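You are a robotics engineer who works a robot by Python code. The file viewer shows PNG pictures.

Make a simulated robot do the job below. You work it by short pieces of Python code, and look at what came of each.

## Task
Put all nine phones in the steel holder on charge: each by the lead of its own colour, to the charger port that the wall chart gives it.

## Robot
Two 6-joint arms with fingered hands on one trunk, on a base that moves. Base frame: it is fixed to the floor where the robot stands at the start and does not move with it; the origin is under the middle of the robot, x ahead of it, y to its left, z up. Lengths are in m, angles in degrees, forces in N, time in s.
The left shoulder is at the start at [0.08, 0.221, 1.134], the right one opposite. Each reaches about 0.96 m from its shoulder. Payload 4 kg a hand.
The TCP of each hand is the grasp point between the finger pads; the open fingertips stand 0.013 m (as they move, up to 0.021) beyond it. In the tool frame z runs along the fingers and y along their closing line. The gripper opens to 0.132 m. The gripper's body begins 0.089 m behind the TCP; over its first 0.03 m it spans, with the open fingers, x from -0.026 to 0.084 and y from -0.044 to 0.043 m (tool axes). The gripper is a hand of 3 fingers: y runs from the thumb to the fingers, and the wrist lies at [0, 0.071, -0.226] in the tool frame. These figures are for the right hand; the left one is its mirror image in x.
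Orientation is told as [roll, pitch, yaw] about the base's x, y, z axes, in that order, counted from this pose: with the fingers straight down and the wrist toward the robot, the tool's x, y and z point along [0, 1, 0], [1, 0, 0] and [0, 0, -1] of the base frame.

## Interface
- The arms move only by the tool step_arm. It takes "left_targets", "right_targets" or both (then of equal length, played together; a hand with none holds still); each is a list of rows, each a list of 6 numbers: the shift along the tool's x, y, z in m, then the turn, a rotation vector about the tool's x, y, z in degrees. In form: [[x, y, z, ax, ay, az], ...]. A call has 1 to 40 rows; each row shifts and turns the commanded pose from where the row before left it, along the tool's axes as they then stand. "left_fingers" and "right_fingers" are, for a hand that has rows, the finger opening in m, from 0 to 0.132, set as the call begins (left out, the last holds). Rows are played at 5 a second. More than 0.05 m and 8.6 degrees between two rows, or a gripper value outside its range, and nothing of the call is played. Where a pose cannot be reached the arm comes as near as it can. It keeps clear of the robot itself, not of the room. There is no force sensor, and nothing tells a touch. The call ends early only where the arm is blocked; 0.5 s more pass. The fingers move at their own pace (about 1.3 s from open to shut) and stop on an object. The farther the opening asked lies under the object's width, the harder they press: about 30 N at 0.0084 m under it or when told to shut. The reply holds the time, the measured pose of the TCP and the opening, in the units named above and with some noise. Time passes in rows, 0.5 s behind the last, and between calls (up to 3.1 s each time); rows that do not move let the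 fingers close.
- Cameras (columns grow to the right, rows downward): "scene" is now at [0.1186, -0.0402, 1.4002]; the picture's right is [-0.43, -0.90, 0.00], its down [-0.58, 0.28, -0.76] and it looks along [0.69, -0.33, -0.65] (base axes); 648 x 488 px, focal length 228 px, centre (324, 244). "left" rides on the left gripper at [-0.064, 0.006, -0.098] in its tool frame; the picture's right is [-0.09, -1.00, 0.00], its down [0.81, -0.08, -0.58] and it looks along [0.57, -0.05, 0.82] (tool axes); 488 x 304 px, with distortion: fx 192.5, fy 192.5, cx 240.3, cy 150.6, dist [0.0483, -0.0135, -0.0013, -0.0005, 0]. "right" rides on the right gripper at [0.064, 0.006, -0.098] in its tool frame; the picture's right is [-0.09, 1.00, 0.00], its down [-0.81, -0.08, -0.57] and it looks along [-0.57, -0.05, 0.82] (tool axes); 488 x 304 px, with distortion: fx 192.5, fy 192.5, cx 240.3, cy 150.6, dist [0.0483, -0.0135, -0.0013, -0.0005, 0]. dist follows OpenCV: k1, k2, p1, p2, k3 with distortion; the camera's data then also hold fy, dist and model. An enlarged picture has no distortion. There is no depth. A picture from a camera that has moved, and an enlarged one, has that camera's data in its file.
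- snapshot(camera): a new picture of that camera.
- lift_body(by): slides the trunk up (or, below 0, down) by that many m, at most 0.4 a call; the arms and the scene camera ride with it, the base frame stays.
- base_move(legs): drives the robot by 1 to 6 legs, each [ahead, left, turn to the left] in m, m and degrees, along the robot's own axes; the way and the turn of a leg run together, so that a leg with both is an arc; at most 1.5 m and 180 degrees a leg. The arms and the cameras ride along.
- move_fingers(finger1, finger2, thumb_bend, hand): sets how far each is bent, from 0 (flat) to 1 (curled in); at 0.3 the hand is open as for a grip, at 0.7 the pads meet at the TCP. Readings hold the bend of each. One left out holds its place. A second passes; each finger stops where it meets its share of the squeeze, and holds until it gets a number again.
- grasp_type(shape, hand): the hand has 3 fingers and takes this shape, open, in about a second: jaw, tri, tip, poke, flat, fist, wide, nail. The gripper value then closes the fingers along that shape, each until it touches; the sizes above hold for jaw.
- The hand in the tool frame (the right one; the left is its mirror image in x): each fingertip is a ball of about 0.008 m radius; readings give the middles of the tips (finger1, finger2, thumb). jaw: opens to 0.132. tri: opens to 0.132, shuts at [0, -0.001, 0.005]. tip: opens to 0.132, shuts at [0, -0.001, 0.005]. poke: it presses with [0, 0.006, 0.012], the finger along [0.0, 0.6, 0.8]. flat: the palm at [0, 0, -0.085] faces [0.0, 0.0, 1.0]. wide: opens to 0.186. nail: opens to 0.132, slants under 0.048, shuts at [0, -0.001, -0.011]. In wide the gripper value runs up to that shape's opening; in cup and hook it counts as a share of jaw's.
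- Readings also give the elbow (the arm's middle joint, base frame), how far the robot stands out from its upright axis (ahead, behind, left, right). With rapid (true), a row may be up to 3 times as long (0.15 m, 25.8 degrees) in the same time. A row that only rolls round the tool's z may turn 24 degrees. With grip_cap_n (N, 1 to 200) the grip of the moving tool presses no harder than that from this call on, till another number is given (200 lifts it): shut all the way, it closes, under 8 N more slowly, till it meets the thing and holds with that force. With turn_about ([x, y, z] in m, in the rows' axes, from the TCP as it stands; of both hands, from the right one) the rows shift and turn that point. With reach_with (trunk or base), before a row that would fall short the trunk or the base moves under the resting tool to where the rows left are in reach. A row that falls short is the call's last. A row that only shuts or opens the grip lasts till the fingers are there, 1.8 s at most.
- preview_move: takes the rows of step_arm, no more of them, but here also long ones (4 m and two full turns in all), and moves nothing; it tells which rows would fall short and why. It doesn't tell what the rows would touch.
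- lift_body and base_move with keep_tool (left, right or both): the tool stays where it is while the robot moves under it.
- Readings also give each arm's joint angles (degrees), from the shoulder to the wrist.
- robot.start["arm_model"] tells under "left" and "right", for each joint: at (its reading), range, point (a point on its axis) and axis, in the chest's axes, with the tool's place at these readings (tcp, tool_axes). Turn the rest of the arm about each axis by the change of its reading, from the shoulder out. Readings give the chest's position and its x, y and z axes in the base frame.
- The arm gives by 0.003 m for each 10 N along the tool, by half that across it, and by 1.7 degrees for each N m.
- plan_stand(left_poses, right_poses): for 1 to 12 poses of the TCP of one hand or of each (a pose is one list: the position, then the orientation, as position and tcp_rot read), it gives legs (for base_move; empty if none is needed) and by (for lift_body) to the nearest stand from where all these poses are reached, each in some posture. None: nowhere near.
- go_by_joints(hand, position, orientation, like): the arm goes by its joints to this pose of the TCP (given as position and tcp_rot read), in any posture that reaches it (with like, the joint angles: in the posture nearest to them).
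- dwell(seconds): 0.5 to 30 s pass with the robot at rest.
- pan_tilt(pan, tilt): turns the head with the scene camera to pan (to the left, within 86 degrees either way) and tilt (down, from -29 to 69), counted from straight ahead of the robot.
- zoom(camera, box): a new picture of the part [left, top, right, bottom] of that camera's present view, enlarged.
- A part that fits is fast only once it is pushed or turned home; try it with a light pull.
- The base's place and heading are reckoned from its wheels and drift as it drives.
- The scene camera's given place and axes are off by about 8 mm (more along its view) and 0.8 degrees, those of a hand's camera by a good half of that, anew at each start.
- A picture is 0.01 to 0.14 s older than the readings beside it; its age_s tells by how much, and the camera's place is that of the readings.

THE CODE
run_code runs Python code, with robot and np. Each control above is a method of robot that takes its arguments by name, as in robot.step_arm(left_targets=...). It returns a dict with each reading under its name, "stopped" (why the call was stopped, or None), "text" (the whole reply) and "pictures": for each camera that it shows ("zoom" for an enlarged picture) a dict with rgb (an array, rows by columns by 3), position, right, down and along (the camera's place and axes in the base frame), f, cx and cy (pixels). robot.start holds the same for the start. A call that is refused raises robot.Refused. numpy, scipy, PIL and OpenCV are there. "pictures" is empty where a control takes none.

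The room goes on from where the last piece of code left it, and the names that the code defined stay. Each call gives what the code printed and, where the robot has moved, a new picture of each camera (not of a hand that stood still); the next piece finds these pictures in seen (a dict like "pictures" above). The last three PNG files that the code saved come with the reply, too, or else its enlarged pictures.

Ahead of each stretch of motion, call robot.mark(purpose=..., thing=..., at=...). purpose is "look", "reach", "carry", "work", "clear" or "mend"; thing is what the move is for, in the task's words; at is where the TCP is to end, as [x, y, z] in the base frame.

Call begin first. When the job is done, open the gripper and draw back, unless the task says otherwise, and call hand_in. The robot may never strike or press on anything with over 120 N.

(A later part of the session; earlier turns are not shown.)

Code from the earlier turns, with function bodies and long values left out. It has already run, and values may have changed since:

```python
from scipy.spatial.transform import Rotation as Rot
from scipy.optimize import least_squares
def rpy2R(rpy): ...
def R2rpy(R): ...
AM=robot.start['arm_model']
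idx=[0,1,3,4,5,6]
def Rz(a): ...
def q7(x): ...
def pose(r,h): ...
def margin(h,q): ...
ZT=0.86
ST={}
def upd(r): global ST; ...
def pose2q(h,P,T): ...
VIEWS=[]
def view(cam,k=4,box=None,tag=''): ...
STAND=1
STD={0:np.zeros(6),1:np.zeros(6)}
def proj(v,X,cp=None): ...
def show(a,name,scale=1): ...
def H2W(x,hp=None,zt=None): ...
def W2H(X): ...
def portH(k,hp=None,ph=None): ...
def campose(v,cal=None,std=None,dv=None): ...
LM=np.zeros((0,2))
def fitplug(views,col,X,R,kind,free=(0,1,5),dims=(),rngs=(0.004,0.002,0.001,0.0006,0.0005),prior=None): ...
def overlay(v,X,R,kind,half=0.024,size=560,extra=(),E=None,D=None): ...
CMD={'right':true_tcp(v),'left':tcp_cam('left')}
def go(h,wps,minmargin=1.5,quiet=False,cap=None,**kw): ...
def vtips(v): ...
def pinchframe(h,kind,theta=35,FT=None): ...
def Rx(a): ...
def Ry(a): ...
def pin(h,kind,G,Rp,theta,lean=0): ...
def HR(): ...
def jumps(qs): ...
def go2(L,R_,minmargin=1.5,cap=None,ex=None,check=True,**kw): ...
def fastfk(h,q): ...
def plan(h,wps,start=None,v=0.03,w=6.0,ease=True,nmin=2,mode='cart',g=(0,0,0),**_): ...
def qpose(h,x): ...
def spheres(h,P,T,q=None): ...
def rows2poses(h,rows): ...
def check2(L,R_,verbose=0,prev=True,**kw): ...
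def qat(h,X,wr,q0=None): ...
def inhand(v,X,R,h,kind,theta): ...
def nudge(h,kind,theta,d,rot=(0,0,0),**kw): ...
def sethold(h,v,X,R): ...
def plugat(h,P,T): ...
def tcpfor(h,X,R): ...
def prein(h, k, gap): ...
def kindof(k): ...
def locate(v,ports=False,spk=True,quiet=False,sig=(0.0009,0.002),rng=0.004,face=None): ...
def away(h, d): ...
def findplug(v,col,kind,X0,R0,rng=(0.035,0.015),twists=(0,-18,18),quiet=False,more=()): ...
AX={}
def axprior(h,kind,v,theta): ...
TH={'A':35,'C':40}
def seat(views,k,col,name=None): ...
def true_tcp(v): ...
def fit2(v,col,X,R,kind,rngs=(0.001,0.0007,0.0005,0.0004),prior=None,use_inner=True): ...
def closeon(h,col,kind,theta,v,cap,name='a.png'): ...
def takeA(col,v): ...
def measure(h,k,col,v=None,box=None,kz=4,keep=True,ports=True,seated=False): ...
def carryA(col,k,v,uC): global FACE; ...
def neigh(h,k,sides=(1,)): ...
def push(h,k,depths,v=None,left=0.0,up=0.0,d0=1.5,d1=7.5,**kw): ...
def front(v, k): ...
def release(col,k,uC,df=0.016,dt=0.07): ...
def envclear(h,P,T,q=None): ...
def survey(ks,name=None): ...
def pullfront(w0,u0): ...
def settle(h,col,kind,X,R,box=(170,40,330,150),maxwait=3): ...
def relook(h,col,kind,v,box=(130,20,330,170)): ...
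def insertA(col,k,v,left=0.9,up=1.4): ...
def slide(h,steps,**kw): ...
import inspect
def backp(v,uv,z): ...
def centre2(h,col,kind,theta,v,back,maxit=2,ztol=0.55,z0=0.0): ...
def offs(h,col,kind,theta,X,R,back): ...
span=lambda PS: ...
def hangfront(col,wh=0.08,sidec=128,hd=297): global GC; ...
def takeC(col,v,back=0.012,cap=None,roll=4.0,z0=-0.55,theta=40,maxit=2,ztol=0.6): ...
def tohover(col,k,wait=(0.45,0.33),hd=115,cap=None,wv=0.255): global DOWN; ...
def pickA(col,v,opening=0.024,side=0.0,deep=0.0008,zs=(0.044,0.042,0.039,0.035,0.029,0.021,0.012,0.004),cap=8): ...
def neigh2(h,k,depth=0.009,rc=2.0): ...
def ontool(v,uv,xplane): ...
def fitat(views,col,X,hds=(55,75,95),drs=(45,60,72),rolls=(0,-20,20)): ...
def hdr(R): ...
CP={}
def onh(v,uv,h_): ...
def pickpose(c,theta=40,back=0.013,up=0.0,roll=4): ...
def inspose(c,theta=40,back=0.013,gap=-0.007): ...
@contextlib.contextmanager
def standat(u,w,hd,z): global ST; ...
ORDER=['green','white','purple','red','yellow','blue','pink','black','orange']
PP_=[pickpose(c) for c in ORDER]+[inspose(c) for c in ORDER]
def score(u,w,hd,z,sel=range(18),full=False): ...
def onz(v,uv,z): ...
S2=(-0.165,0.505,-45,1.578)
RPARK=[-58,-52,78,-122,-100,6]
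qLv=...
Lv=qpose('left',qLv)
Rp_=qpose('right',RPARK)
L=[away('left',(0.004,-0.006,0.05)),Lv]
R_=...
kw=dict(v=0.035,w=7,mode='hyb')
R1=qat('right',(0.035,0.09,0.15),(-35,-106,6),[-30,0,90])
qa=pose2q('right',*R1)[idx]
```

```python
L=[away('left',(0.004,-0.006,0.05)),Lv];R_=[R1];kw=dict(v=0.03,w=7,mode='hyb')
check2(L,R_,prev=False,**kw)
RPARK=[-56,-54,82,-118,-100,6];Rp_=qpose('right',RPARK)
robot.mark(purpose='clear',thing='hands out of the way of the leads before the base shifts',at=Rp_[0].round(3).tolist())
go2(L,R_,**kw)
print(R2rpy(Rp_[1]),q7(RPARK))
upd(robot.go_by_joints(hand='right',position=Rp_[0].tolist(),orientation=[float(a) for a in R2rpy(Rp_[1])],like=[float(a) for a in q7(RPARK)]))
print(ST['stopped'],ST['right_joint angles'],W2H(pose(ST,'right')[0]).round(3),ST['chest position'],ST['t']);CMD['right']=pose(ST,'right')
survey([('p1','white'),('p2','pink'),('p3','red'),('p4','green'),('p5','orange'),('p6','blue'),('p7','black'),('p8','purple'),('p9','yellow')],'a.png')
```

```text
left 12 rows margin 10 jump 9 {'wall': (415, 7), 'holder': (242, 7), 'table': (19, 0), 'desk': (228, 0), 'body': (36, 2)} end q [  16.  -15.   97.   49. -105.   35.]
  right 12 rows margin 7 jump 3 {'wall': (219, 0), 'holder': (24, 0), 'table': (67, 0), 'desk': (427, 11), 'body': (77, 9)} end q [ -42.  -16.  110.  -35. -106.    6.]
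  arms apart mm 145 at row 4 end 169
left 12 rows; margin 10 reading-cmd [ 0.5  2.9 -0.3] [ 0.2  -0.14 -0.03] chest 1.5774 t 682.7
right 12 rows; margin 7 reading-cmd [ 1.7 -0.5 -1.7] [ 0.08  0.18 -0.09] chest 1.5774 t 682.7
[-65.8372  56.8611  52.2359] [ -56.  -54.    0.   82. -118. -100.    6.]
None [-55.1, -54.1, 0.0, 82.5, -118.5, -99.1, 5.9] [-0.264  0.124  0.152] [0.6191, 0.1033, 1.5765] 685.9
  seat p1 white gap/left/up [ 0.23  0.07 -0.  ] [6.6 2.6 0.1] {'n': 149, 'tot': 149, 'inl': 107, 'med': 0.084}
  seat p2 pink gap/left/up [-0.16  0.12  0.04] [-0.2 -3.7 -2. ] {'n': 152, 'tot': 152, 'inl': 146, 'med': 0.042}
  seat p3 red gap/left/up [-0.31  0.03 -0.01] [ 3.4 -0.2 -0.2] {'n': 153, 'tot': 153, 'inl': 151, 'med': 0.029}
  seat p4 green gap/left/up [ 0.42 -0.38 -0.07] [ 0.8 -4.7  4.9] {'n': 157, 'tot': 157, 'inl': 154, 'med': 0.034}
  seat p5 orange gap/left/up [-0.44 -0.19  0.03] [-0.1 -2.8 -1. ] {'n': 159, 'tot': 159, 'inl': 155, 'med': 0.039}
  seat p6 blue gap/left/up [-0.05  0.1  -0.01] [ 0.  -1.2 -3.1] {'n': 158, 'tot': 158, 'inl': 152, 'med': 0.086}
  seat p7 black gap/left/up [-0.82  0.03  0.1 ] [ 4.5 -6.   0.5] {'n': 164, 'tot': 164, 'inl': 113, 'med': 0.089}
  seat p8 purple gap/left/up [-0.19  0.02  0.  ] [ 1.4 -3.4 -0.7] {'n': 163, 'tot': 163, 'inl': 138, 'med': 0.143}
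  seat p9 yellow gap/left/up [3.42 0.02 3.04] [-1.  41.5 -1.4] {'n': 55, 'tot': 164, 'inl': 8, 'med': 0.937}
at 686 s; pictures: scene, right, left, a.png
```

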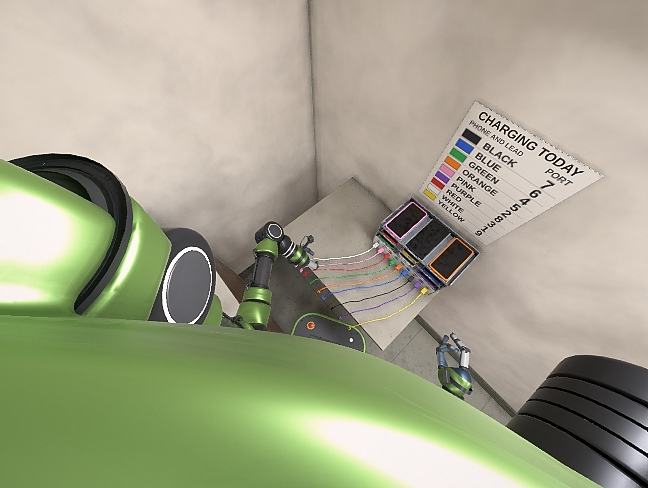

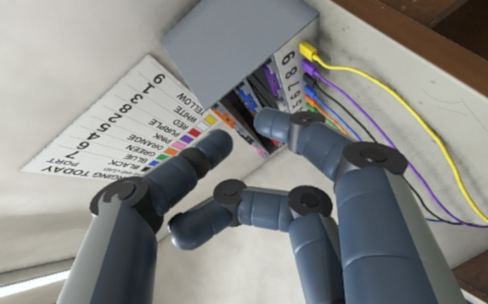

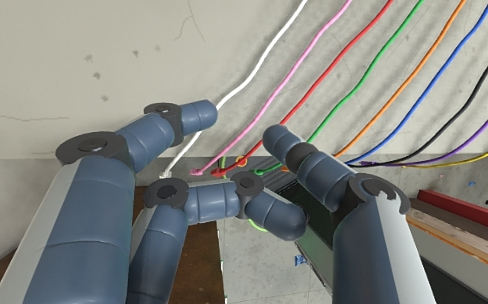

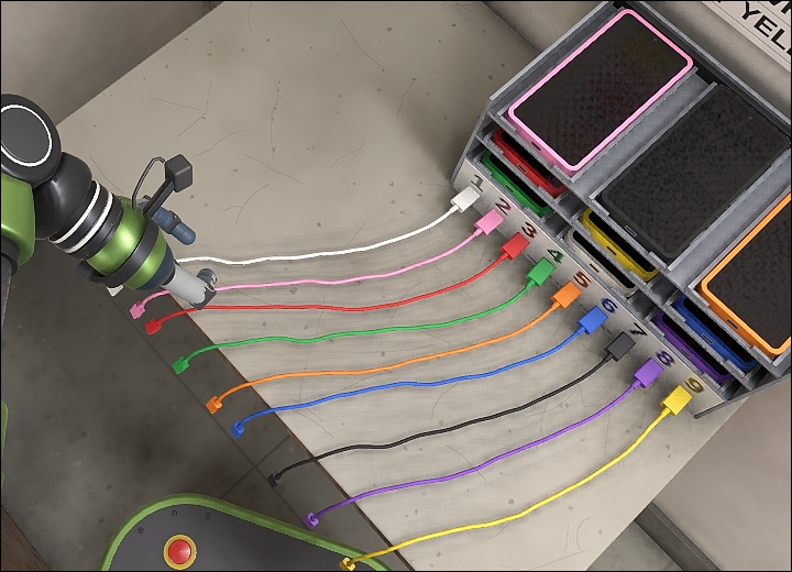

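```python
vz=view('scene',6,(365,228,440,305),'ports');locate(vz,ports=True,spk=False,sig=(0.002,0.002))
ims=[]
for k,c in [('p1','white'),('p2','pink'),('p3','red'),('p4','green'),('p5','orange'),('p6','blue'),('p7','black'),('p8','purple'),('p9','yellow')]: ims+=seat([vz],k,c)
show(vz['rgb'],'a.png',2.2)
old=[a for a in VIEWS if a.get('tag')=='ports'][-3];seat([old],'p4','green');seat([old],'p5','orange');print(old['st']['t'])
vr=view('right',6,(250,20,340,130),'side');show(vr['rgb'][::-1,::-1],'b.png',1.5)
```

```text
locate ports 0 ['green', 'white', 'purple', 'red', 'yellow', 'blue', 'pink', 'black', 'orange'] 0 med 0.05 dv [-0.06  0.64  0.14] [-0.   -0.01  0.01] sd [1.16 1.22 0.85]
  seat p1 white gap/left/up [0.26 0.18 0.03] [6.6 2.4 0.4] {'n': 151, 'tot': 151, 'inl': 108, 'med': 0.079}
  seat p2 pink gap/left/up [0.13 0.05 0.02] [ 0.5 -0.1 -1.9] {'n': 153, 'tot': 153, 'inl': 139, 'med': 0.035}
  seat p3 red gap/left/up [-0.06 -0.02 -0.02] [ 3.1  3.  -0. ] {'n': 153, 'tot': 153, 'inl': 146, 'med': 0.033}
  seat p4 green gap/left/up [ 1.37 -0.53  0.15] [0.6 7.8 4.6] {'n': 151, 'tot': 151, 'inl': 147, 'med': 0.04}
  seat p5 orange gap/left/up [-0.   -0.17  0.01] [ 0.1  2.9 -0.8] {'n': 157, 'tot': 157, 'inl': 148, 'med': 0.044}
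  seat p6 blue gap/left/up [ 0.32  0.14 -0.  ] [ 2.   4.  -3.1] {'n': 157, 'tot': 157, 'inl': 154, 'med': 0.038}
  seat p7 black gap/left/up [-1.02  0.17  0.16] [ 6.4 -7.6  1.1] {'n': 165, 'tot': 165, 'inl': 90, 'med': 0.177}
  seat p8 purple gap/left/up [ 0.29 -0.09 -0.  ] [ 0.3  3.7 -1.6] {'n': 161, 'tot': 161, 'inl': 131, 'med': 0.102}
  seat p9 yellow gap/left/up [ 0.16 -0.63  0.04] [-5.3  2.8 -0.2] {'n': 168, 'tot': 168, 'inl': 133, 'med': 0.06}
  seat p4 green gap/left/up [-0.13  0.08 -0.01] [ 2.1 -4.1 -0.5] {'n': 159, 'tot': 159, 'inl': 159, 'med': 0.037}
  seat p5 orange gap/left/up [-0.37 -0.13  0.01] [ 1.9 -1.9 -0.8] {'n': 159, 'tot': 159, 'inl': 155, 'med': 0.037}
614.2
at 686 s; pictures: a.png, b.png
```

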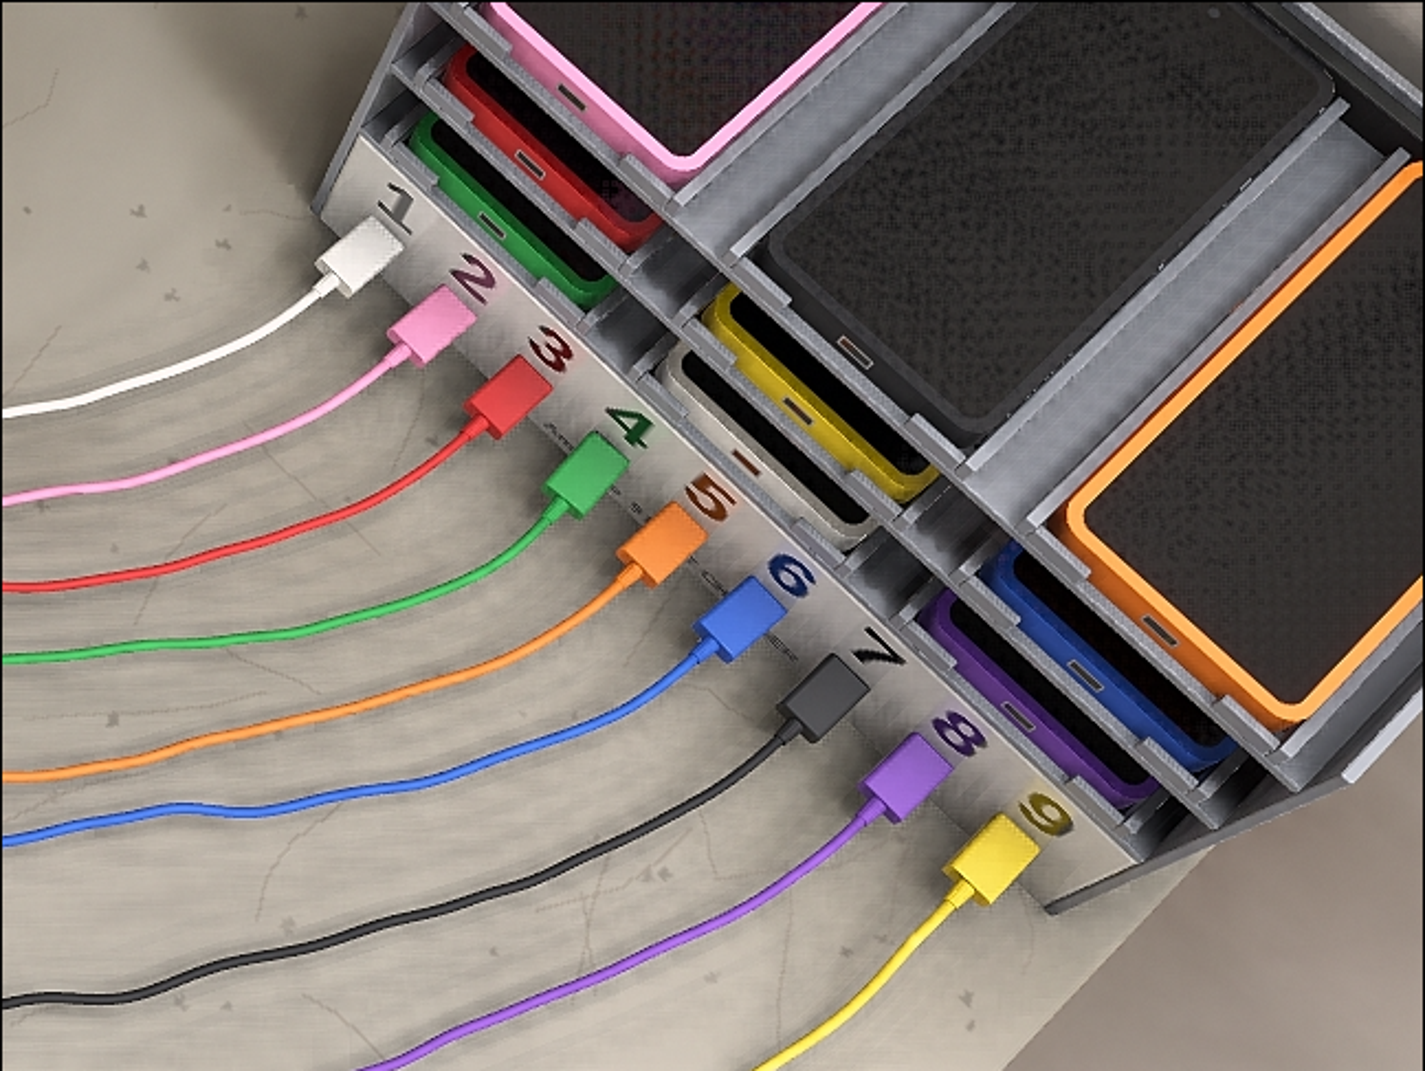

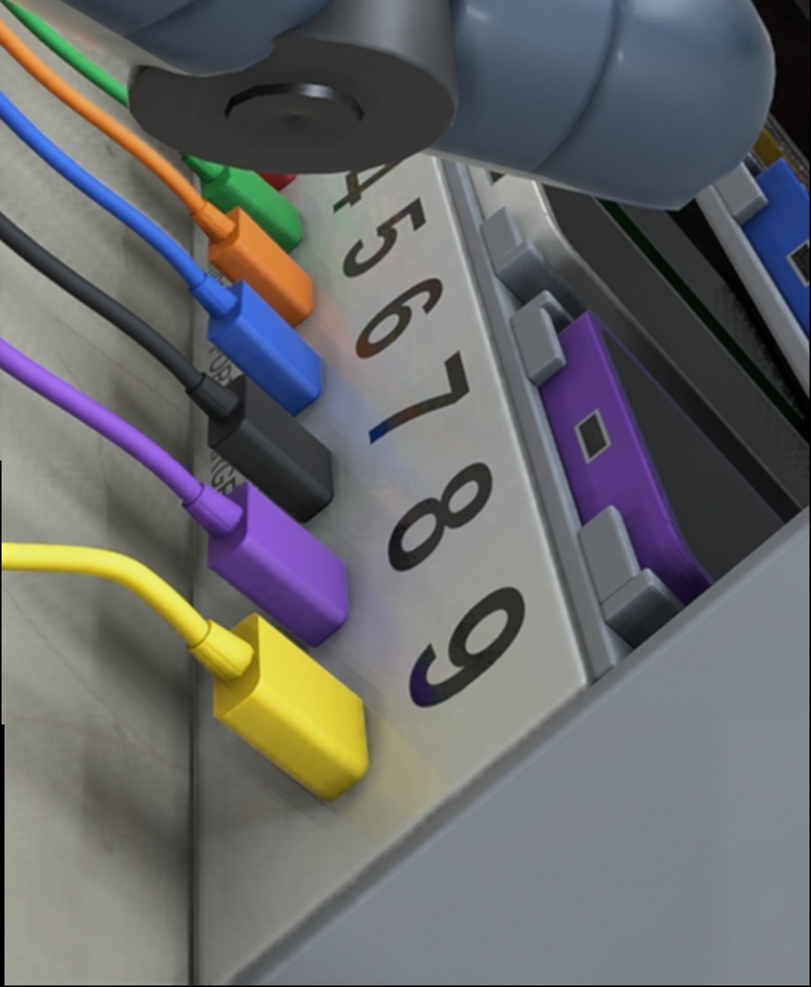

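```python
def seat2(views,k,col,pitch=-3.0,wp=0.05,quiet=False):
    kind=kindof(k);Rp=HR()@Rz(-90);O=H2W(portH(k))
    def pr(X,R):
        m=X+R[:,0]*((O-X)@Rp[:,0])/(R[:,0]@Rp[:,0]);a=np.degrees(Rot.from_matrix(Rp.T@R).as_rotvec())
        return np.r_[np.full(60,(m-O)[2]*1000*0.1),np.full(60,(m-O)@Rp[:,1]*1000*0.05),np.full(60,(a[1]-pitch)*wp),np.full(30,a[0]*0.02)]
    X,R,D,info=fitplug(views,col,O,Rp@Ry(pitch),kind,free=range(6),rngs=(0.002,0.001,0.0006),prior=pr)
    g=(X-O)@Rp*1000*[-1,1,1]
    if not quiet: print('  seat',k,col,'gap/left/up',g.round(2),np.degrees(Rot.from_matrix(Rp.T@R).as_rotvec()).round(1),info)
    return X,R,g
AK=[('p1','white'),('p2','pink'),('p3','red'),('p4','green'),('p5','orange'),('p6','blue'),('p7','black'),('p8','purple'),('p9','yellow')]
for k,c in AK: seat2([vz],k,c)
print('before red');seat2([old],'p4','green');seat2([old],'p5','orange')
a=[x for x in VIEWS if x.get('tag')=='after'][-1]
print('right hand camera after red');locate(a,ports=True,quiet=False)
ims=[]
for k,c in AK[:5]:
    X,R,g=seat2([a],k,c,wp=0.005);ims.append(overlay(a,X,R,'A',size=300,half=0.02))
show(np.hstack(ims),'a.png',1)
```

```text
seat p1 white gap/left/up [-0.22  0.23 -0.03] [ 4.7 -2.9 -0.1] {'n': 152, 'tot': 152, 'inl': 101, 'med': 0.118}
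  seat p2 pink gap/left/up [-0.11  0.06 -0.  ] [-0.  -2.9 -2.1] {'n': 152, 'tot': 152, 'inl': 138, 'med': 0.045}
  seat p3 red gap/left/up [-0.49 -0.02 -0.03] [ 2.6 -2.8 -0.4] {'n': 155, 'tot': 155, 'inl': 142, 'med': 0.044}
  seat p4 green gap/left/up [ 0.53 -0.52 -0.07] [ 0.1 -2.9  4.5] {'n': 156, 'tot': 156, 'inl': 133, 'med': 0.036}
  seat p5 orange gap/left/up [-0.49 -0.19 -0.  ] [-0.4 -2.8 -0.9] {'n': 159, 'tot': 159, 'inl': 142, 'med': 0.077}
  seat p6 blue gap/left/up [-0.18  0.11 -0.04] [ 1.6 -2.8 -3. ] {'n': 159, 'tot': 159, 'inl': 147, 'med': 0.035}
  seat p7 black gap/left/up [-0.73  0.09  0.09] [ 4.  -3.1  0.9] {'n': 162, 'tot': 162, 'inl': 78, 'med': 0.21}
  seat p8 purple gap/left/up [-0.3  -0.34 -0.03] [-4.7 -2.9 -1.4] {'n': 164, 'tot': 164, 'inl': 137, 'med': 0.05}
  seat p9 yellow gap/left/up [-0.33 -0.74 -0.03] [-2.8 -2.9  0. ] {'n': 168, 'tot': 168, 'inl': 130, 'med': 0.068}
before red
  seat p4 green gap/left/up [-0.04  0.08 -0.01] [ 1.8 -3.1 -0.5] {'n': 157, 'tot': 157, 'inl': 157, 'med': 0.04}
  seat p5 orange gap/left/up [-0.45 -0.15  0.01] [ 1.5 -2.9 -0.8] {'n': 158, 'tot': 158, 'inl': 154, 'med': 0.046}
right hand camera after red
locate after 1 [] 0 med 0.01 dv [-1.05  1.7   0.47] [-0.05 -0.03 -0.02] sd [0.32 0.56 0.94]
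  seat p1 white gap/left/up [ 1.12 -0.85  0.93] [ 1.8  0.2 -0.7] {'n': 179, 'tot': 179, 'inl': 178, 'med': 0.037}
  seat p2 pink gap/left/up [ 1.14 -0.21  0.79] [ 1.6 -1.6 -1.6] {'n': 148, 'tot': 148, 'inl': 146, 'med': 0.023}
  seat p3 red gap/left/up [-0.15 -0.32  0.05] [ 2.1 -0.5 -0.1] {'n': 93, 'tot': 119, 'inl': 85, 'med': 0.032}
  seat p4 green gap/left/up [ 1.84 -0.3   0.12] [-0.7 -1.7  3.8] {'n': 82, 'tot': 92, 'inl': 82, 'med': 0.025}
  seat p5 orange gap/left/up [ 1.2  -0.06  0.06] [ 1.3  1.9 -2.7] {'n': 92, 'tot': 94, 'inl': 87, 'med': 0.027}
at 686 s; pictures: a.png
```

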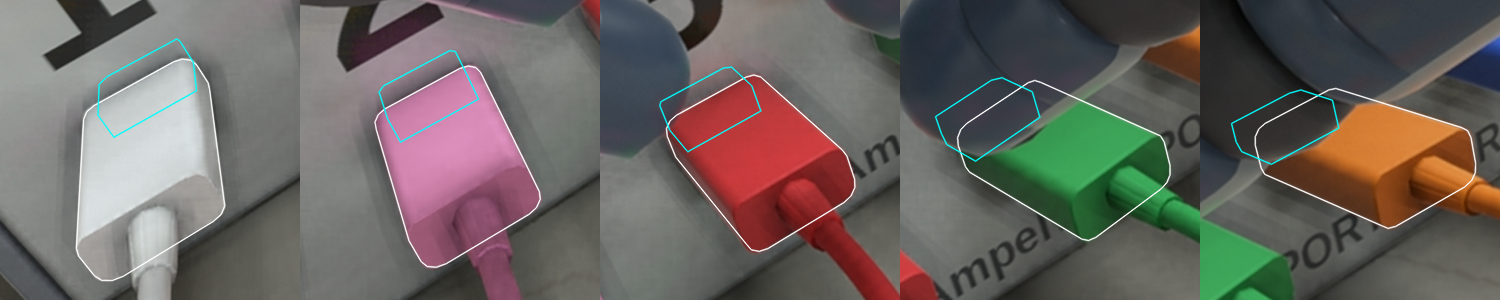

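```python
PV=np.array([0.64,-0.4,0.86])
def fixp(P,T):
    s=STD[STAND];Q=Rot.from_rotvec(s[3:]).as_matrix();return Q@(np.array(P,float)-PV)+PV+s[:3],Q@T
def chest(r=None):
    r=r or ST
    C=np.array(r['chest axes'],float).T;U,_,V=np.linalg.svd(C);return fixp(r['chest position'],U@V)
def pose(r,h): return fixp(r[h+'_position'],rpy2R(r[h+'_tcp_rot']))
c0,C0=chest();print(W2H(c0),hdr(C0))
d=Rz(-52.5).T@np.array([S2[0]-W2H(c0)[0],S2[1]-W2H(c0)[1],0]);print(d)
with standat(*S2): pl=qpose('left',qLv)
robot.mark(purpose='reach',thing='green lead, phone-end plug (base shifts so the arm reaches the hanging plugs)',at=pl[0].round(3).tolist())
upd(robot.base_move(legs=[[round(float(d[0]),4),round(float(d[1]),4),15.0]]))
print(ST['stopped'],ST['robot x, y, heading'],ST['t'])
STAND=2;STD[2]=np.zeros(6);c1,C1=chest();print(W2H(c1),hdr(C1))
vS=view('scene',4,(290,190,500,360),'stand2');show(vS['rgb'],'a.png',1.2)
```

```text
[-0.0752  0.4995  0.7154] [-60.   0.   0.]
[-0.0591 -0.0679  0.    ]
None [0.5304, 0.1176, -50.5] 687.8
[-0.1665  0.5042  0.7154] [-44.  -0.   0.]
at 688 s; pictures: scene, right, left, a.png
```

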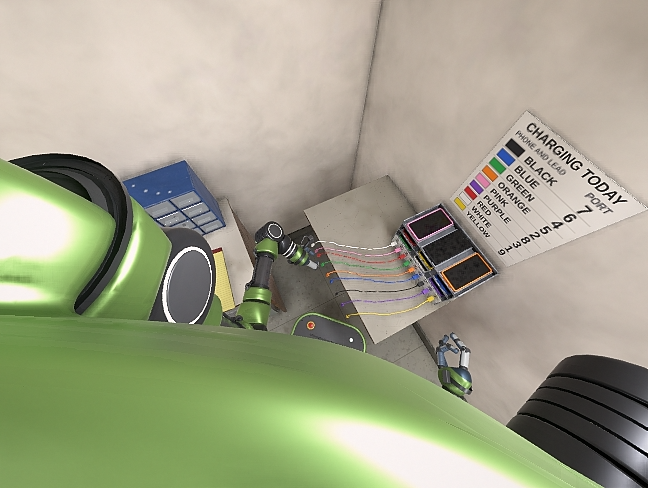

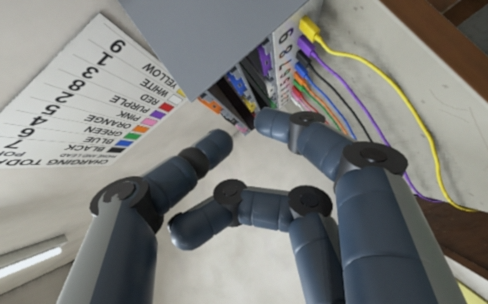

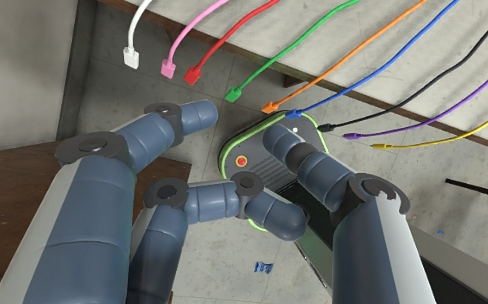

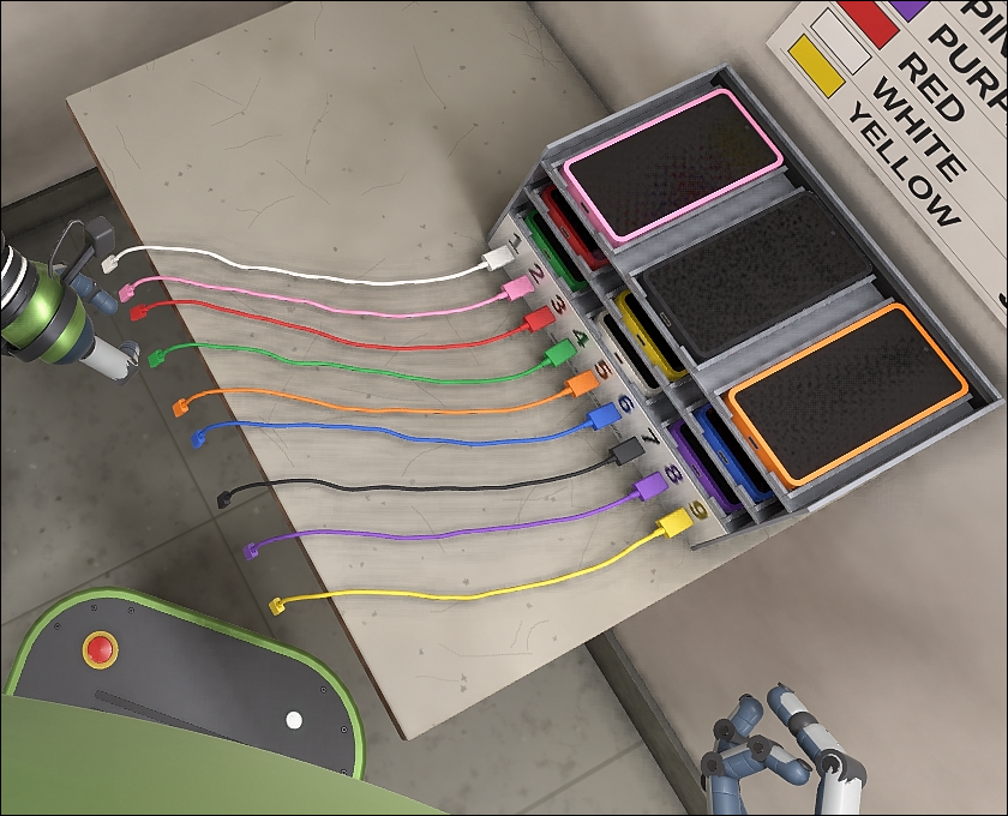

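```python
vS=view('scene',6,(300,200,465,335),'stand2')
locate(vS,ports=True,sig=(0.01,0.02),rng=0.009);locate(vS,ports=True,sig=(0.01,0.02),rng=0.009)
ks=list(vS['po']);Xw=np.vstack([np.c_[LM[vS['spid']],np.full(len(vS['spid']),ZT)],H2W(np.array([portH(k) for k in ks]).reshape(-1,3))]);uv=np.vstack([vS['sp'],np.array([vS['po'][k] for k in ks]).reshape(-1,2)])
def fs(x):
    sd={2:np.array([x[0],x[1],x[3],x[4],x[5],x[2]])/1000};cp=campose(vS,std=sd,dv=np.zeros(6));fs.e=(proj(vS,Xw,cp)-uv);return np.r_[fs.e.ravel()/0.4,x[3]/0.7,x[4:]/0.7]
s=least_squares(fs,np.zeros(6),loss='cauchy',f_scale=2);fs(s.x);print(s.x.round(2),np.median(np.abs(fs.e)).round(2),len(Xw))
x=s.x;STD[2]=np.array([x[0],x[1],x[3],x[4],x[5],x[2]])/1000
locate(vS,ports=True,sig=(0.002,0.002))
c1,C1=chest();print(W2H(c1),hdr(C1))
for h in CMD:
    P,T=CMD[h];CMD[h]=(c1+C1@C0.T@(P-c0),C1@C0.T@T);Pr,Tr=pose(ST,h);print(h,((Pr-CMD[h][0])*1000).round(1),np.degrees(Rot.from_matrix(Tr@CMD[h][1].T).as_rotvec()).round(2))
vL=view('left',4,[100,0,420,170],'L all C');locate(vL)
ims=[]
for c in['white','pink','red','green','orange','blue','black','purple','yellow']:
    X,R=CP[c]
    try:
        findplug(vL,c,'C',X,R,rng=(0.012,0.008),twists=(0,),quiet=True);X,R=vL['plug']
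        X,R,D,info=fitplug([vL,vS] if c not in('black',) else [vL],c,X,R,'C',free=range(6),rngs=(0.003,0.002,0.001,0.0006));print(c,W2H(X).round(3),hdr(R),info,'was',W2H(CP[c][0]).round(3),hdr(CP[c][1]));ims.append(overlay(vL,X,R,'C',size=170,half=0.02))
        if info['inl']>0.6*info['tot']: CP[c]=(X,R)
    except Exception as e: print(c,e)
show(np.hstack(ims),'a.png',1)
```

```text
locate stand2 34 ['green', 'white', 'purple', 'red', 'yellow', 'blue', 'pink', 'black', 'orange'] 0 med 0.06 dv [-0.05 -0.46  0.21] [-0.03  0.18  0.45] sd [0.73 0.65 0.24]
locate stand2 34 ['green', 'white', 'purple', 'red', 'yellow', 'blue', 'pink', 'black', 'orange'] 0 med 0.06 dv [-0.05 -0.46  0.21] [-0.03  0.18  0.45] sd [0.73 0.65 0.24]
[-3.74 -0.1  -8.52 -0.21  0.26  0.22] 0.05 43
locate stand2 34 ['green', 'white', 'purple', 'red', 'yellow', 'blue', 'pink', 'black', 'orange'] 0 med 0.05 dv [ 0.09 -0.13 -0.02] [-0.01 -0.    0.  ] sd [0.65 0.59 0.23]
[-0.1657  0.5049  0.7153] [-45.  -0.   0.]
right [-2.1 -1.5  1.6] [ 0.04 -0.06  0.13]
left [-2.2  0.4  1.2] [ 0.23 -0.1   0.03]
locate L all C 0 [] 0 med None dv [0. 0. 0.] [0. 0. 0.] sd [0.9 0.9 0.9]
white [ 0.322  0.324 -0.07 ] [ 68.  59. -15.] {'n': 228, 'tot': 228, 'inl': 135, 'med': 0.134} was [ 0.318  0.323 -0.057] [ 60.  64. -23.]
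pink [ 0.285  0.322 -0.066] [ 65.  65. -14.] {'n': 203, 'tot': 203, 'inl': 129, 'med': 0.123} was [ 0.284  0.321 -0.06 ] [ 60.  68. -19.]
red [ 0.259  0.322 -0.056] [ 55.  58. -17.] {'n': 204, 'tot': 204, 'inl': 156, 'med': 0.051} was [ 0.261  0.32  -0.053] [ 51.  60. -21.]
green [ 0.211  0.326 -0.063] [ 62.  64. -19.] {'n': 195, 'tot': 195, 'inl': 147, 'med': 0.053} was [ 0.212  0.324 -0.061] [ 63.  66. -17.]
orange [ 0.159  0.324 -0.074] [ 64.  71. -16.] {'n': 183, 'tot': 183, 'inl': 137, 'med': 0.056} was [ 0.159  0.324 -0.076] [ 65.  72. -19.]
blue [ 0.124  0.322 -0.076] [76. 77. -3.] {'n': 180, 'tot': 180, 'inl': 128, 'med': 0.056} was [ 0.126  0.321 -0.082] [80. 75. -1.]
black [ 0.068  0.326 -0.084] [67. 73. -6.] {'n': 114, 'tot': 114, 'inl': 98, 'med': 0.027} was [ 0.065  0.326 -0.082] [80. 74.  0.]
purple [ 0.013  0.323 -0.095] [ 74.  79. -11.] {'n': 197, 'tot': 197, 'inl': 145, 'med': 0.039} was [ 0.013  0.325 -0.085] [80. 79. -4.]
yellow [-0.04   0.325 -0.092] [90. 82. -2.] {'n': 206, 'tot': 207, 'inl': 182, 'med': 0.046} was [-0.039  0.325 -0.08 ] [94. 83.  2.]
at 688 s; pictures: a.png
```

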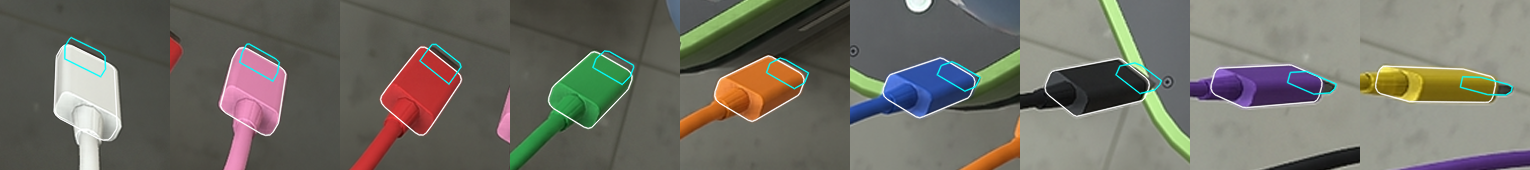

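```python
BK=0.0125;Z0=-0.7
def pickpose(c,theta=40,back=None,roll=4,off=0.0):
    X,R=CP[c];P,T=pin('left','C',X-R[:,0]*(back or BK)-R[:,2]*Z0/1000,R@Rx(roll),theta);return P-T[:,2]*off,T
RQ=q7(RPARK)
def check1(L,verbose=0,prev=True,**kw):
    rows,mg,qs=plan('left',L,start=CMD['left'],**kw);PS=rows2poses('left',rows);E=[envclear('left',*a) for a in PS]
    b,rb=spheres('right',*CMD['right'],np.radians(0)*RQ+q7(list(np.array(ST['right_joint angles'])[idx])));d=[]
    for p in PS: a,ra=spheres('left',*p);d.append((np.linalg.norm(a[:,None]-b[None],axis=2)-ra[:,None]-rb[None]).min())
    print('  left',len(rows),'rows margin',round(min(mg)),'jump',round(jumps(qs)),{k:(round(min(e[k] for e in E)*1000),int(np.argmin([e[k] for e in E]))) for k in E[0]},'right arm',round(min(d)*1000),'end q',qs[-1][idx].round(0))
    if verbose:
        for i in range(0,len(rows),verbose): print('    ',i,W2H(PS[i][0]).round(3),qs[i][idx].round(0))
    if prev:
        t=robot.preview_move(left_targets=rows[:40].tolist())['text']
        if 'fall short' in t: print(t[:400]);raise RuntimeError('preview')
    assert min(d)>0.03
    return PS
def firstlook(col,back=None):
    X,R=CP[col];v=view('left',4,[183,90,305,166],f'L round {col}');locate(v,quiet=True);findplug(v,col,'C',X,R,rng=(0.008,0.008),twists=(0,));return offs('left',col,'C',40,*v['plug'],back or BK)
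CMD['left']=true_tcp(vL)
L=[pickpose('green',off=0.045),pickpose('green')];kw=dict(v=0.02,w=6,mode='hyb')
check1(L,**kw)
robot.mark(purpose='reach',thing='green lead, phone-end plug',at=L[-1][0].round(3).tolist())
go('left',L,**kw);v=firstlook('green');show(overlay(v,*v['plug'],'C',size=420,half=0.025,E=v['E']),'a.png',1)
```

```text
left 9 rows margin 11 jump 5 {'wall': (489, 8), 'holder': (301, 8), 'table': (26, 8), 'desk': (135, 5), 'body': (65, 0)} right arm 378 end q [  8.  -6.  68.  49. -85.  25.]
left 9 rows; margin 11 reading-cmd mm [ 1.4  2.6 -1.4] deg [-0.05  0.02  0.18] chest 1.5767 t 690.0
   green C score 0.51 [ 0.2101  0.3251 -0.0621] {'fw': array([ 0.194,  0.367, -0.91 ]), 'side': 81.2} {'n': 93, 'tot': 93, 'inl': 91, 'med': 0.024} others []
   t 690.0 off [-4.12 -0.07 -2.64] z to line -2.66 [-2.5  1.3  0.3]
at 690 s; pictures: scene, left, a.png
```

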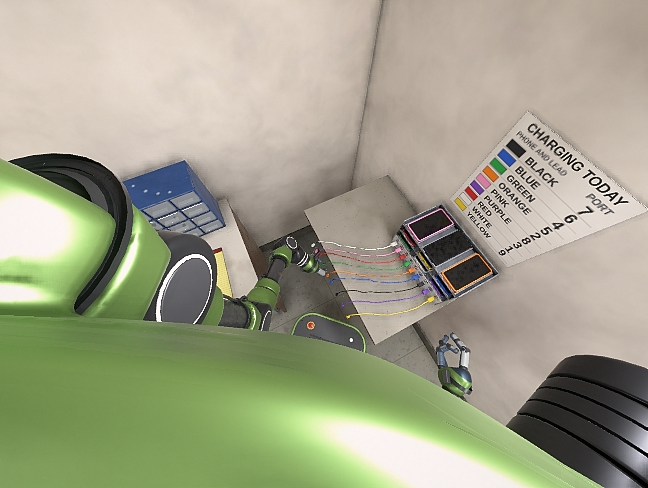

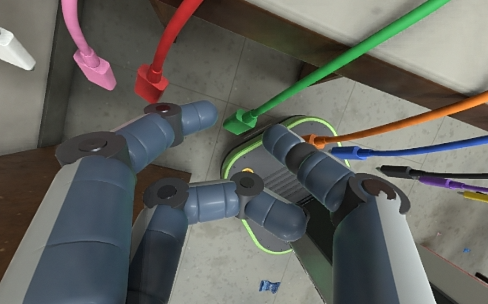

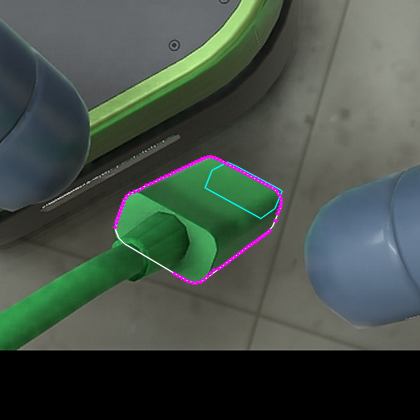

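```python
upd(robot.grasp_type(shape='jaw',hand='right'))
def fithand(h,col,kind,v,e0,r0,theta=None):
    theta=theta or TH[kind];P,T=true_tcp(v);B,g=pinchframe(h,kind,theta);F=T@B;o=P+T@g;mid=(vtips(v)[[0,2]].mean(0)-o)@F*1000
    AX[h]=e0[0]+0.3*abs(mid[1]-e0[1])*np.sign((mid[1]-e0[1])*(1 if h=='right' else -1));Ra=F@Rot.from_rotvec(np.radians([r0[0]+(7.5 if kind=='C' else 0),r0[1],r0[2]*0.5])).as_matrix();ap=axprior(h,kind,v,theta)
    pr=lambda X,R:np.r_[ap(X,R),np.tile(np.degrees(Rot.from_matrix(Ra.T@R).as_rotvec())*[0.004,0.008,0.02],24)];res=[]
    for dy in(0,-1.3,1.3):
        for dz in(0,1.2,2.4):
            try:
                X,R,info=fit2(v,col,o+F@np.array([AX[h],mid[1]+dy,e0[2]+dz+0.6])/1000,Ra,kind,prior=pr);res.append((info['inl']+0.5*info['inner']-0.5*(info['tot']-info['inl']),X,R,info,v['E']))
            except Exception as e: pass
    _,X,R,info,v['E']=max(res,key=lambda a:a[0]);v['plug']=(X,R);sethold(h,v,X,R);b=((vtips(v)-X)@R*1000)[[0,2]]
    print('   in hand',[a.round(1) for a in inhand(v,X,R,h,kind,theta)],'balls',b.round(1).tolist(),info);return b
def pinchC(col,v,back=None,roll=4.0,maxit=3,ztol=0.55):
    h='left';back=back or BK
    for it in range(maxit+1):
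        X,R=v['plug'];e=v['e'];ez=v['ez']-Z0;r=v['r']+[roll,0,0]
        if (abs(e[0])<1.3 and abs(e[1])<2.3 and abs(ez)<ztol and abs(r[0])<3.5 and abs(r[2])<3): break
        assert it<maxit,'not centred'
        m=np.where(np.abs(e)>(0.9,1.4,0),e*0.9,0);m[2]=0.9*ez+v['s']*m[1]
        nudge(h,'C',40,m,np.where(np.abs(r)>2,r,0),quiet=True,v=0.004)
        v=offs(h,col,'C',40,X,R,back)
    v=closeon(h,col,'C',40,v,cap=None)
    assert 0.005<ST['left_gripper_width']<0.0125 and np.abs(v['balls'][:,2]).max()<2.2,'poor pinch'
    return v
v=offs('left','green','C',40,*v['plug'],BK)
vP=pinchC('green',v)
```

```text
t 690.9 off [-4.1  -0.08 -2.44] z to line -2.47 [-2.4  1.4  0.3]
   t 692.4 off [-0.79  0.89  0.91] z to line 1.23 [-2.3  1.4  0.4]
   t 692.8 off [-0.33  1.33  0.46] z to line 0.94 [-2.4  1.4  0.4]
   t 693.4 off [ 0.09  0.96 -1.37] z to line -1.03 [-2.3  1.3  0.4]
closed [0.67, 1.0, 0.7] 0.0081 t 694.5
   in hand [array([13.3, -3.1, -0.1]), array([3.5, 1. , 1.2])] balls [[-14.0, -8.9, -0.1], [-11.6, 12.9, 0.1]] {'n': 28, 'tot': 29, 'inl': 19, 'inner': 15, 'bias': 0.02}
at 695 s; pictures: scene, right, left, a.png
```

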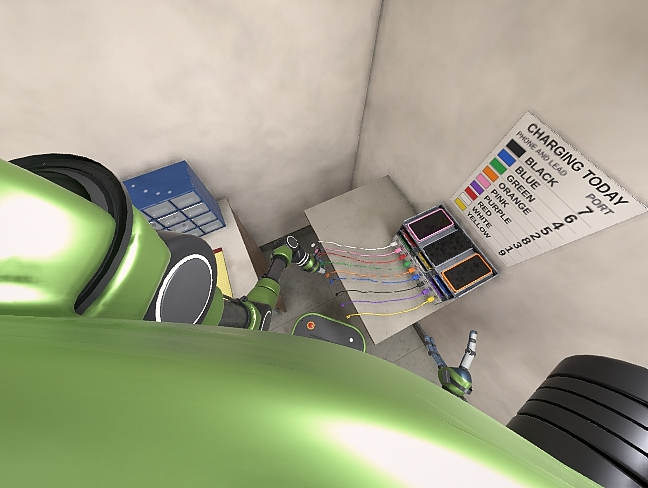

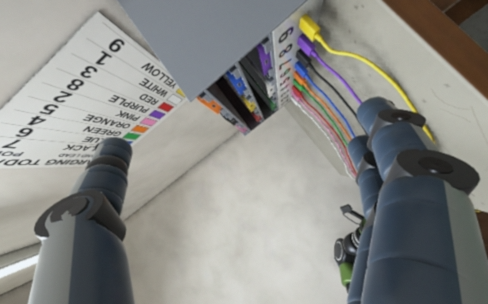

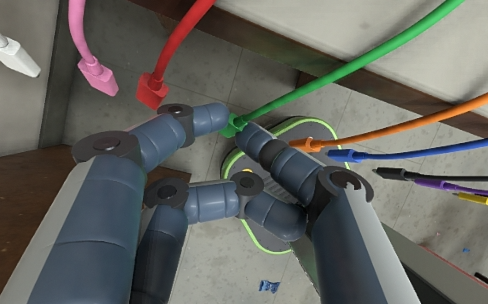

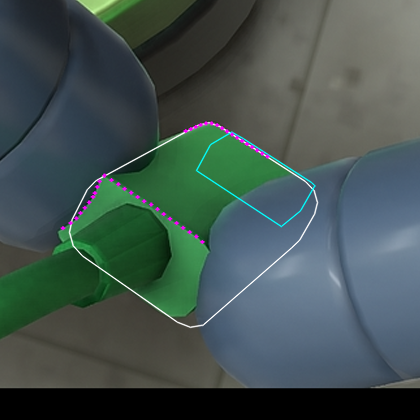

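```python
B,g=pinchframe('left','C',40)
def qof(P,T): return pose2q('left',P,T)[idx]
pk=pickpose('green');F=pk[1]@B
q_a=qof(*pickpose('green',off=0.01));q0_=qof(*pk)
ms=[(-3.69,0,-1.593),(0,0,1.74),(0,0,1.48)];obs=[(-3.31,-0.97,-3.35),(-0.46,-0.44,0.45),(-0.42,0.37,1.83)]
qs_l=[q_a,q0_];P=pk[0].copy()
for m in ms: P=P+F@np.array(m)/1000;qs_l.append(qof(P,pk[1]))
qs_l=np.array(qs_l);print(np.diff(qs_l,axis=0).round(3))
J=np.array([(lambda a:(a[0]+a[1]@g-pk[0]-pk[1]@g)@F*1000/0.01)(qpose('left',q0_+0.01*np.eye(6)[j])) for j in range(6)]).T;print(J.round(2))
for a in [x for x in VIEWS[-7:] if x['cam']=='left']: print(a['st']['t'],a['st']['left_joint angles'],a['st']['chest position'])
def sim(b):
    qa=qs_l[0].copy();out=[]
    for q in qs_l[1:]: qa=np.clip(qa,q-b,q+b);out.append(qa.copy())
    return np.diff(out,axis=0)@J.T
for b in(0,0.03,0.05,0.08,0.1,0.15): print(b,sim(np.full(6,b)).round(2).tolist())
```

```text
[[-0.717  1.266 -3.037  0.39   1.653 -0.902]
 [-0.587 -0.139  0.668  0.21   0.041  0.743]
 [ 0.288 -0.176  0.321 -0.128 -0.288 -0.06 ]
 [ 0.246 -0.148  0.271 -0.109 -0.245 -0.053]]
[[ -3.26 -10.94 -10.55  -8.58  -4.45  -4.19]
 [ -2.02 -10.87  -4.8    1.9   -1.9    2.82]
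 [ -3.46  -9.75  -7.23  -8.79  -7.43  -5.95]]
690.0 [9.3, -6.8, 0.0, 68.8, 48.3, -85.4, 25.0] [0.5308, 0.1162, 1.5767]
690.0 [9.3, -6.8, 0.0, 68.8, 48.3, -85.4, 25.0] [0.5308, 0.1162, 1.5767]
690.9 [9.3, -6.8, 0.0, 68.8, 48.3, -85.4, 25.0] [0.5308, 0.1163, 1.5767]
692.4 [8.5, -6.6, 0.0, 68.9, 48.6, -85.1, 25.7] [0.5307, 0.1163, 1.5767]
692.8 [8.6, -6.7, 0.0, 69.1, 48.6, -85.2, 25.8] [0.5308, 0.1163, 1.5767]
693.4 [8.8, -6.9, 0.0, 69.6, 48.4, -85.5, 25.8] [0.5307, 0.1164, 1.5767]
694.5 [8.9, -6.9, 0.0, 69.5, 48.4, -85.6, 25.7] [0.5307, 0.1163, 1.5767]
0 [[-8.71, 1.91, -8.02], [0.22, -0.08, 2.01], [0.2, -0.08, 1.73]]
0.03 [[-8.48, 1.38, -7.82], [-0.61, 0.21, 0.89], [0.2, -0.08, 1.72]]
0.05 [[-8.33, 1.02, -7.68], [-1.0, 0.29, 0.38], [0.03, 0.04, 1.49]]
0.08 [[-7.87, 0.72, -7.27], [-1.54, 0.13, -0.3], [-0.3, 0.13, 1.13]]
0.1 [[-7.29, 0.8, -6.74], [-2.02, -0.3, -0.85], [-0.64, 0.21, 0.78]]
0.15 [[-5.81, 0.99, -5.42], [-3.22, -1.38, -2.18], [-0.96, 0.28, 0.41]]
at 695 s; pictures: none, as the robot has not moved
```

```python
pt=lambda q:(lambda a:(a[0]+a[1]@g)@F*1000)(qpose('left',q))
J=np.array([(pt(q0_+0.5*np.eye(6)[j])-pt(q0_-0.5*np.eye(6)[j])) for j in range(6)]).T;print(J.round(2))
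for b in(0,0.03,0.05,0.08,0.1,0.15,0.2): print(b,sim(np.full(6,b)).round(2).tolist())
print('obs',obs)
rd=np.array([[9.3,-6.8,68.8,48.3,-85.4,25.0],[8.5,-6.6,68.9,48.6,-85.1,25.7],[8.6,-6.7,69.1,48.6,-85.2,25.8],[8.8,-6.9,69.6,48.4,-85.5,25.8]]);print((np.diff(rd,axis=0)@J.T).round(2))
def spanC(col,PS):
    k=[k for k,c in AK if c==col][0];a=H2W(portH(k)+[0,0.033,0]);return np.array([np.linalg.norm((lambda c,Rc:c-Rc[:,0]*0.028-a)(*plugat('left',*p))) for p in PS])
def carrypath(col,gap=0.014):
    X,R=plugat('left',*CMD['left']);x=W2H(X);p=portH(col);hd,dr,ro=hdr(R);hz=max(p[2]+0.025,0.11)
    w1=tcpfor('left',H2W([x[0],x[1]+0.004,x[2]+0.035]),R)
    q0=qof(*CMD['left']);Rin=prein('left',col,gap);q1=qof(*Rin)
    mid=lambda X,f:qat('left',X,(q0+(q1-q0)*f)[3:],list((q0+(q1-q0)*f)[:3]))
    return [w1,mid((x[0]*0.9+p[0]*0.1,0.305,0.055),0.15),mid((x[0]*0.55+p[0]*0.45+0.01,0.20,hz),0.55),tcpfor('left',H2W(p+[0.003,0.06,0.012]),HR()@Rz(-86)),Rin]
CMD['left']=true_tcp(vP);L=carrypath('green');kw=dict(v=0.03,w=7,mode='hyb')
PS=check1(L,verbose=2,**kw);print(spanC('green',PS).round(2));print([hdr(plugat('left',*p)[1]).tolist() for p in PS[::2]]);print([W2H(plugat('left',*p)[0]).round(3).tolist() for p in PS[::2]])
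```

```text
[[  2.12  -5.56  -5.17  -3.19   0.94   1.2 ]
 [ -4.1  -12.94  -6.88  -0.18  -3.98   0.75]
 [  3.41  -2.89  -0.37  -1.93  -0.57   0.91]]
0 [[-3.67, -0.03, -1.6], [-0.0, 0.01, 1.73], [-0.0, 0.0, 1.47]]
0.03 [[-3.76, -0.44, -1.8], [-0.2, 0.05, 1.43], [0.0, 0.0, 1.47]]
0.05 [[-3.83, -0.72, -1.94], [-0.37, 0.05, 1.19], [0.05, 0.03, 1.5]]
0.08 [[-3.81, -0.85, -2.08], [-0.65, -0.22, 0.84], [-0.04, 0.03, 1.45]]
0.1 [[-3.65, -0.61, -2.11], [-0.91, -0.73, 0.56], [-0.17, 0.03, 1.38]]
0.15 [[-3.25, 0.0, -2.16], [-1.57, -2.01, -0.08], [-0.3, 0.02, 1.26]]
0.2 [[-2.85, 0.62, -2.21], [-1.66, -2.21, -0.12], [-0.89, -1.07, 0.61]]
obs [(-3.31, -0.97, -3.35), (-0.46, -0.44, 0.45), (-0.42, 0.37, 1.83)]
[[-3.16 -0.72 -3.45]
 [-0.24 -0.02  0.7 ]
 [-0.69 -0.44  1.63]]
  left 30 rows margin 25 jump 6 {'wall': (219, 29), 'holder': (24, 29), 'table': (29, 0), 'desk': (142, 0), 'body': (35, 6)} right arm 290 end q [-43.  13.  70. -33. -67. -42.]
     0 [ 0.204  0.33  -0.039] [  9.  -8.  72.  49. -87.  27.]
     2 [ 0.204  0.332 -0.   ] [  9. -12.  84.  47. -90.  30.]
     4 [0.203 0.322 0.03 ] [  5. -17.  93.  43. -87.  24.]
     6 [0.203 0.308 0.052] [  0. -19.  98.  38. -83.  17.]
     8 [0.201 0.292 0.068] [ -4. -20. 101.  32. -81.  11.]
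     10 [0.196 0.273 0.084] [ -9. -20. 104.  26. -79.   6.]
     12 [0.19  0.251 0.097] [-14. -19. 105.  19. -78.   0.]
     14 [0.183 0.227 0.106] [-19. -17. 105.  12. -76.  -5.]
     16 [0.175 0.203 0.11 ] [-23. -15. 103.   5. -75. -11.]
     18 [0.166 0.181 0.11 ] [-27. -12. 101.  -3. -75. -17.]
     20 [0.153 0.159 0.108] [-33.  -9.  98. -13. -74. -23.]
     22 [0.138 0.135 0.105] [-38.  -5.  95. -22. -74. -30.]
     24 [0.125 0.108 0.102] [-41.  -1.  89. -30. -74. -36.]
     26 [0.116 0.074 0.096] [-43.   5.  82. -33. -73. -40.]
     28 [0.113 0.037 0.086] [-43.  11.  72. -33. -68. -42.]
[0.34 0.34 0.34 0.33 0.33 0.32 0.31 0.31 0.3  0.29 0.29 0.28 0.27 0.26 0.25 0.24 0.23 0.22 0.21 0.2  0.19 0.17 0.16 0.15 0.14 0.12 0.11 0.1  0.09 0.09]
[[66.0, 65.0, -8.0], [57.0, 65.0, -17.0], [30.0, 59.0, -39.0], [11.0, 50.0, -51.0], [0.0, 41.0, -54.0], [-9.0, 31.0, -55.0], [-18.0, 22.0, -53.0], [-27.0, 14.0, -49.0], [-36.0, 7.0, -43.0], [-46.0, 2.0, -36.0], [-58.0, -3.0, -25.0], [-69.0, -4.0, -14.0], [-79.0, -3.0, -5.0], [-86.0, -0.0, -0.0], [-89.0, 0.0, 0.0]]
[[0.213, 0.328, -0.052], [0.214, 0.329, -0.012], [0.215, 0.318, 0.02], [0.215, 0.301, 0.045], [0.213, 0.283, 0.063], [0.208, 0.262, 0.081], [0.2, 0.238, 0.096], [0.19, 0.213, 0.106], [0.18, 0.188, 0.111], [0.167, 0.165, 0.111], [0.151, 0.143, 0.108], [0.134, 0.12, 0.104], [0.119, 0.093, 0.098], [0.108, 0.061, 0.092], [0.104, 0.024, 0.081]]
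at 695 s; pictures: scene
```

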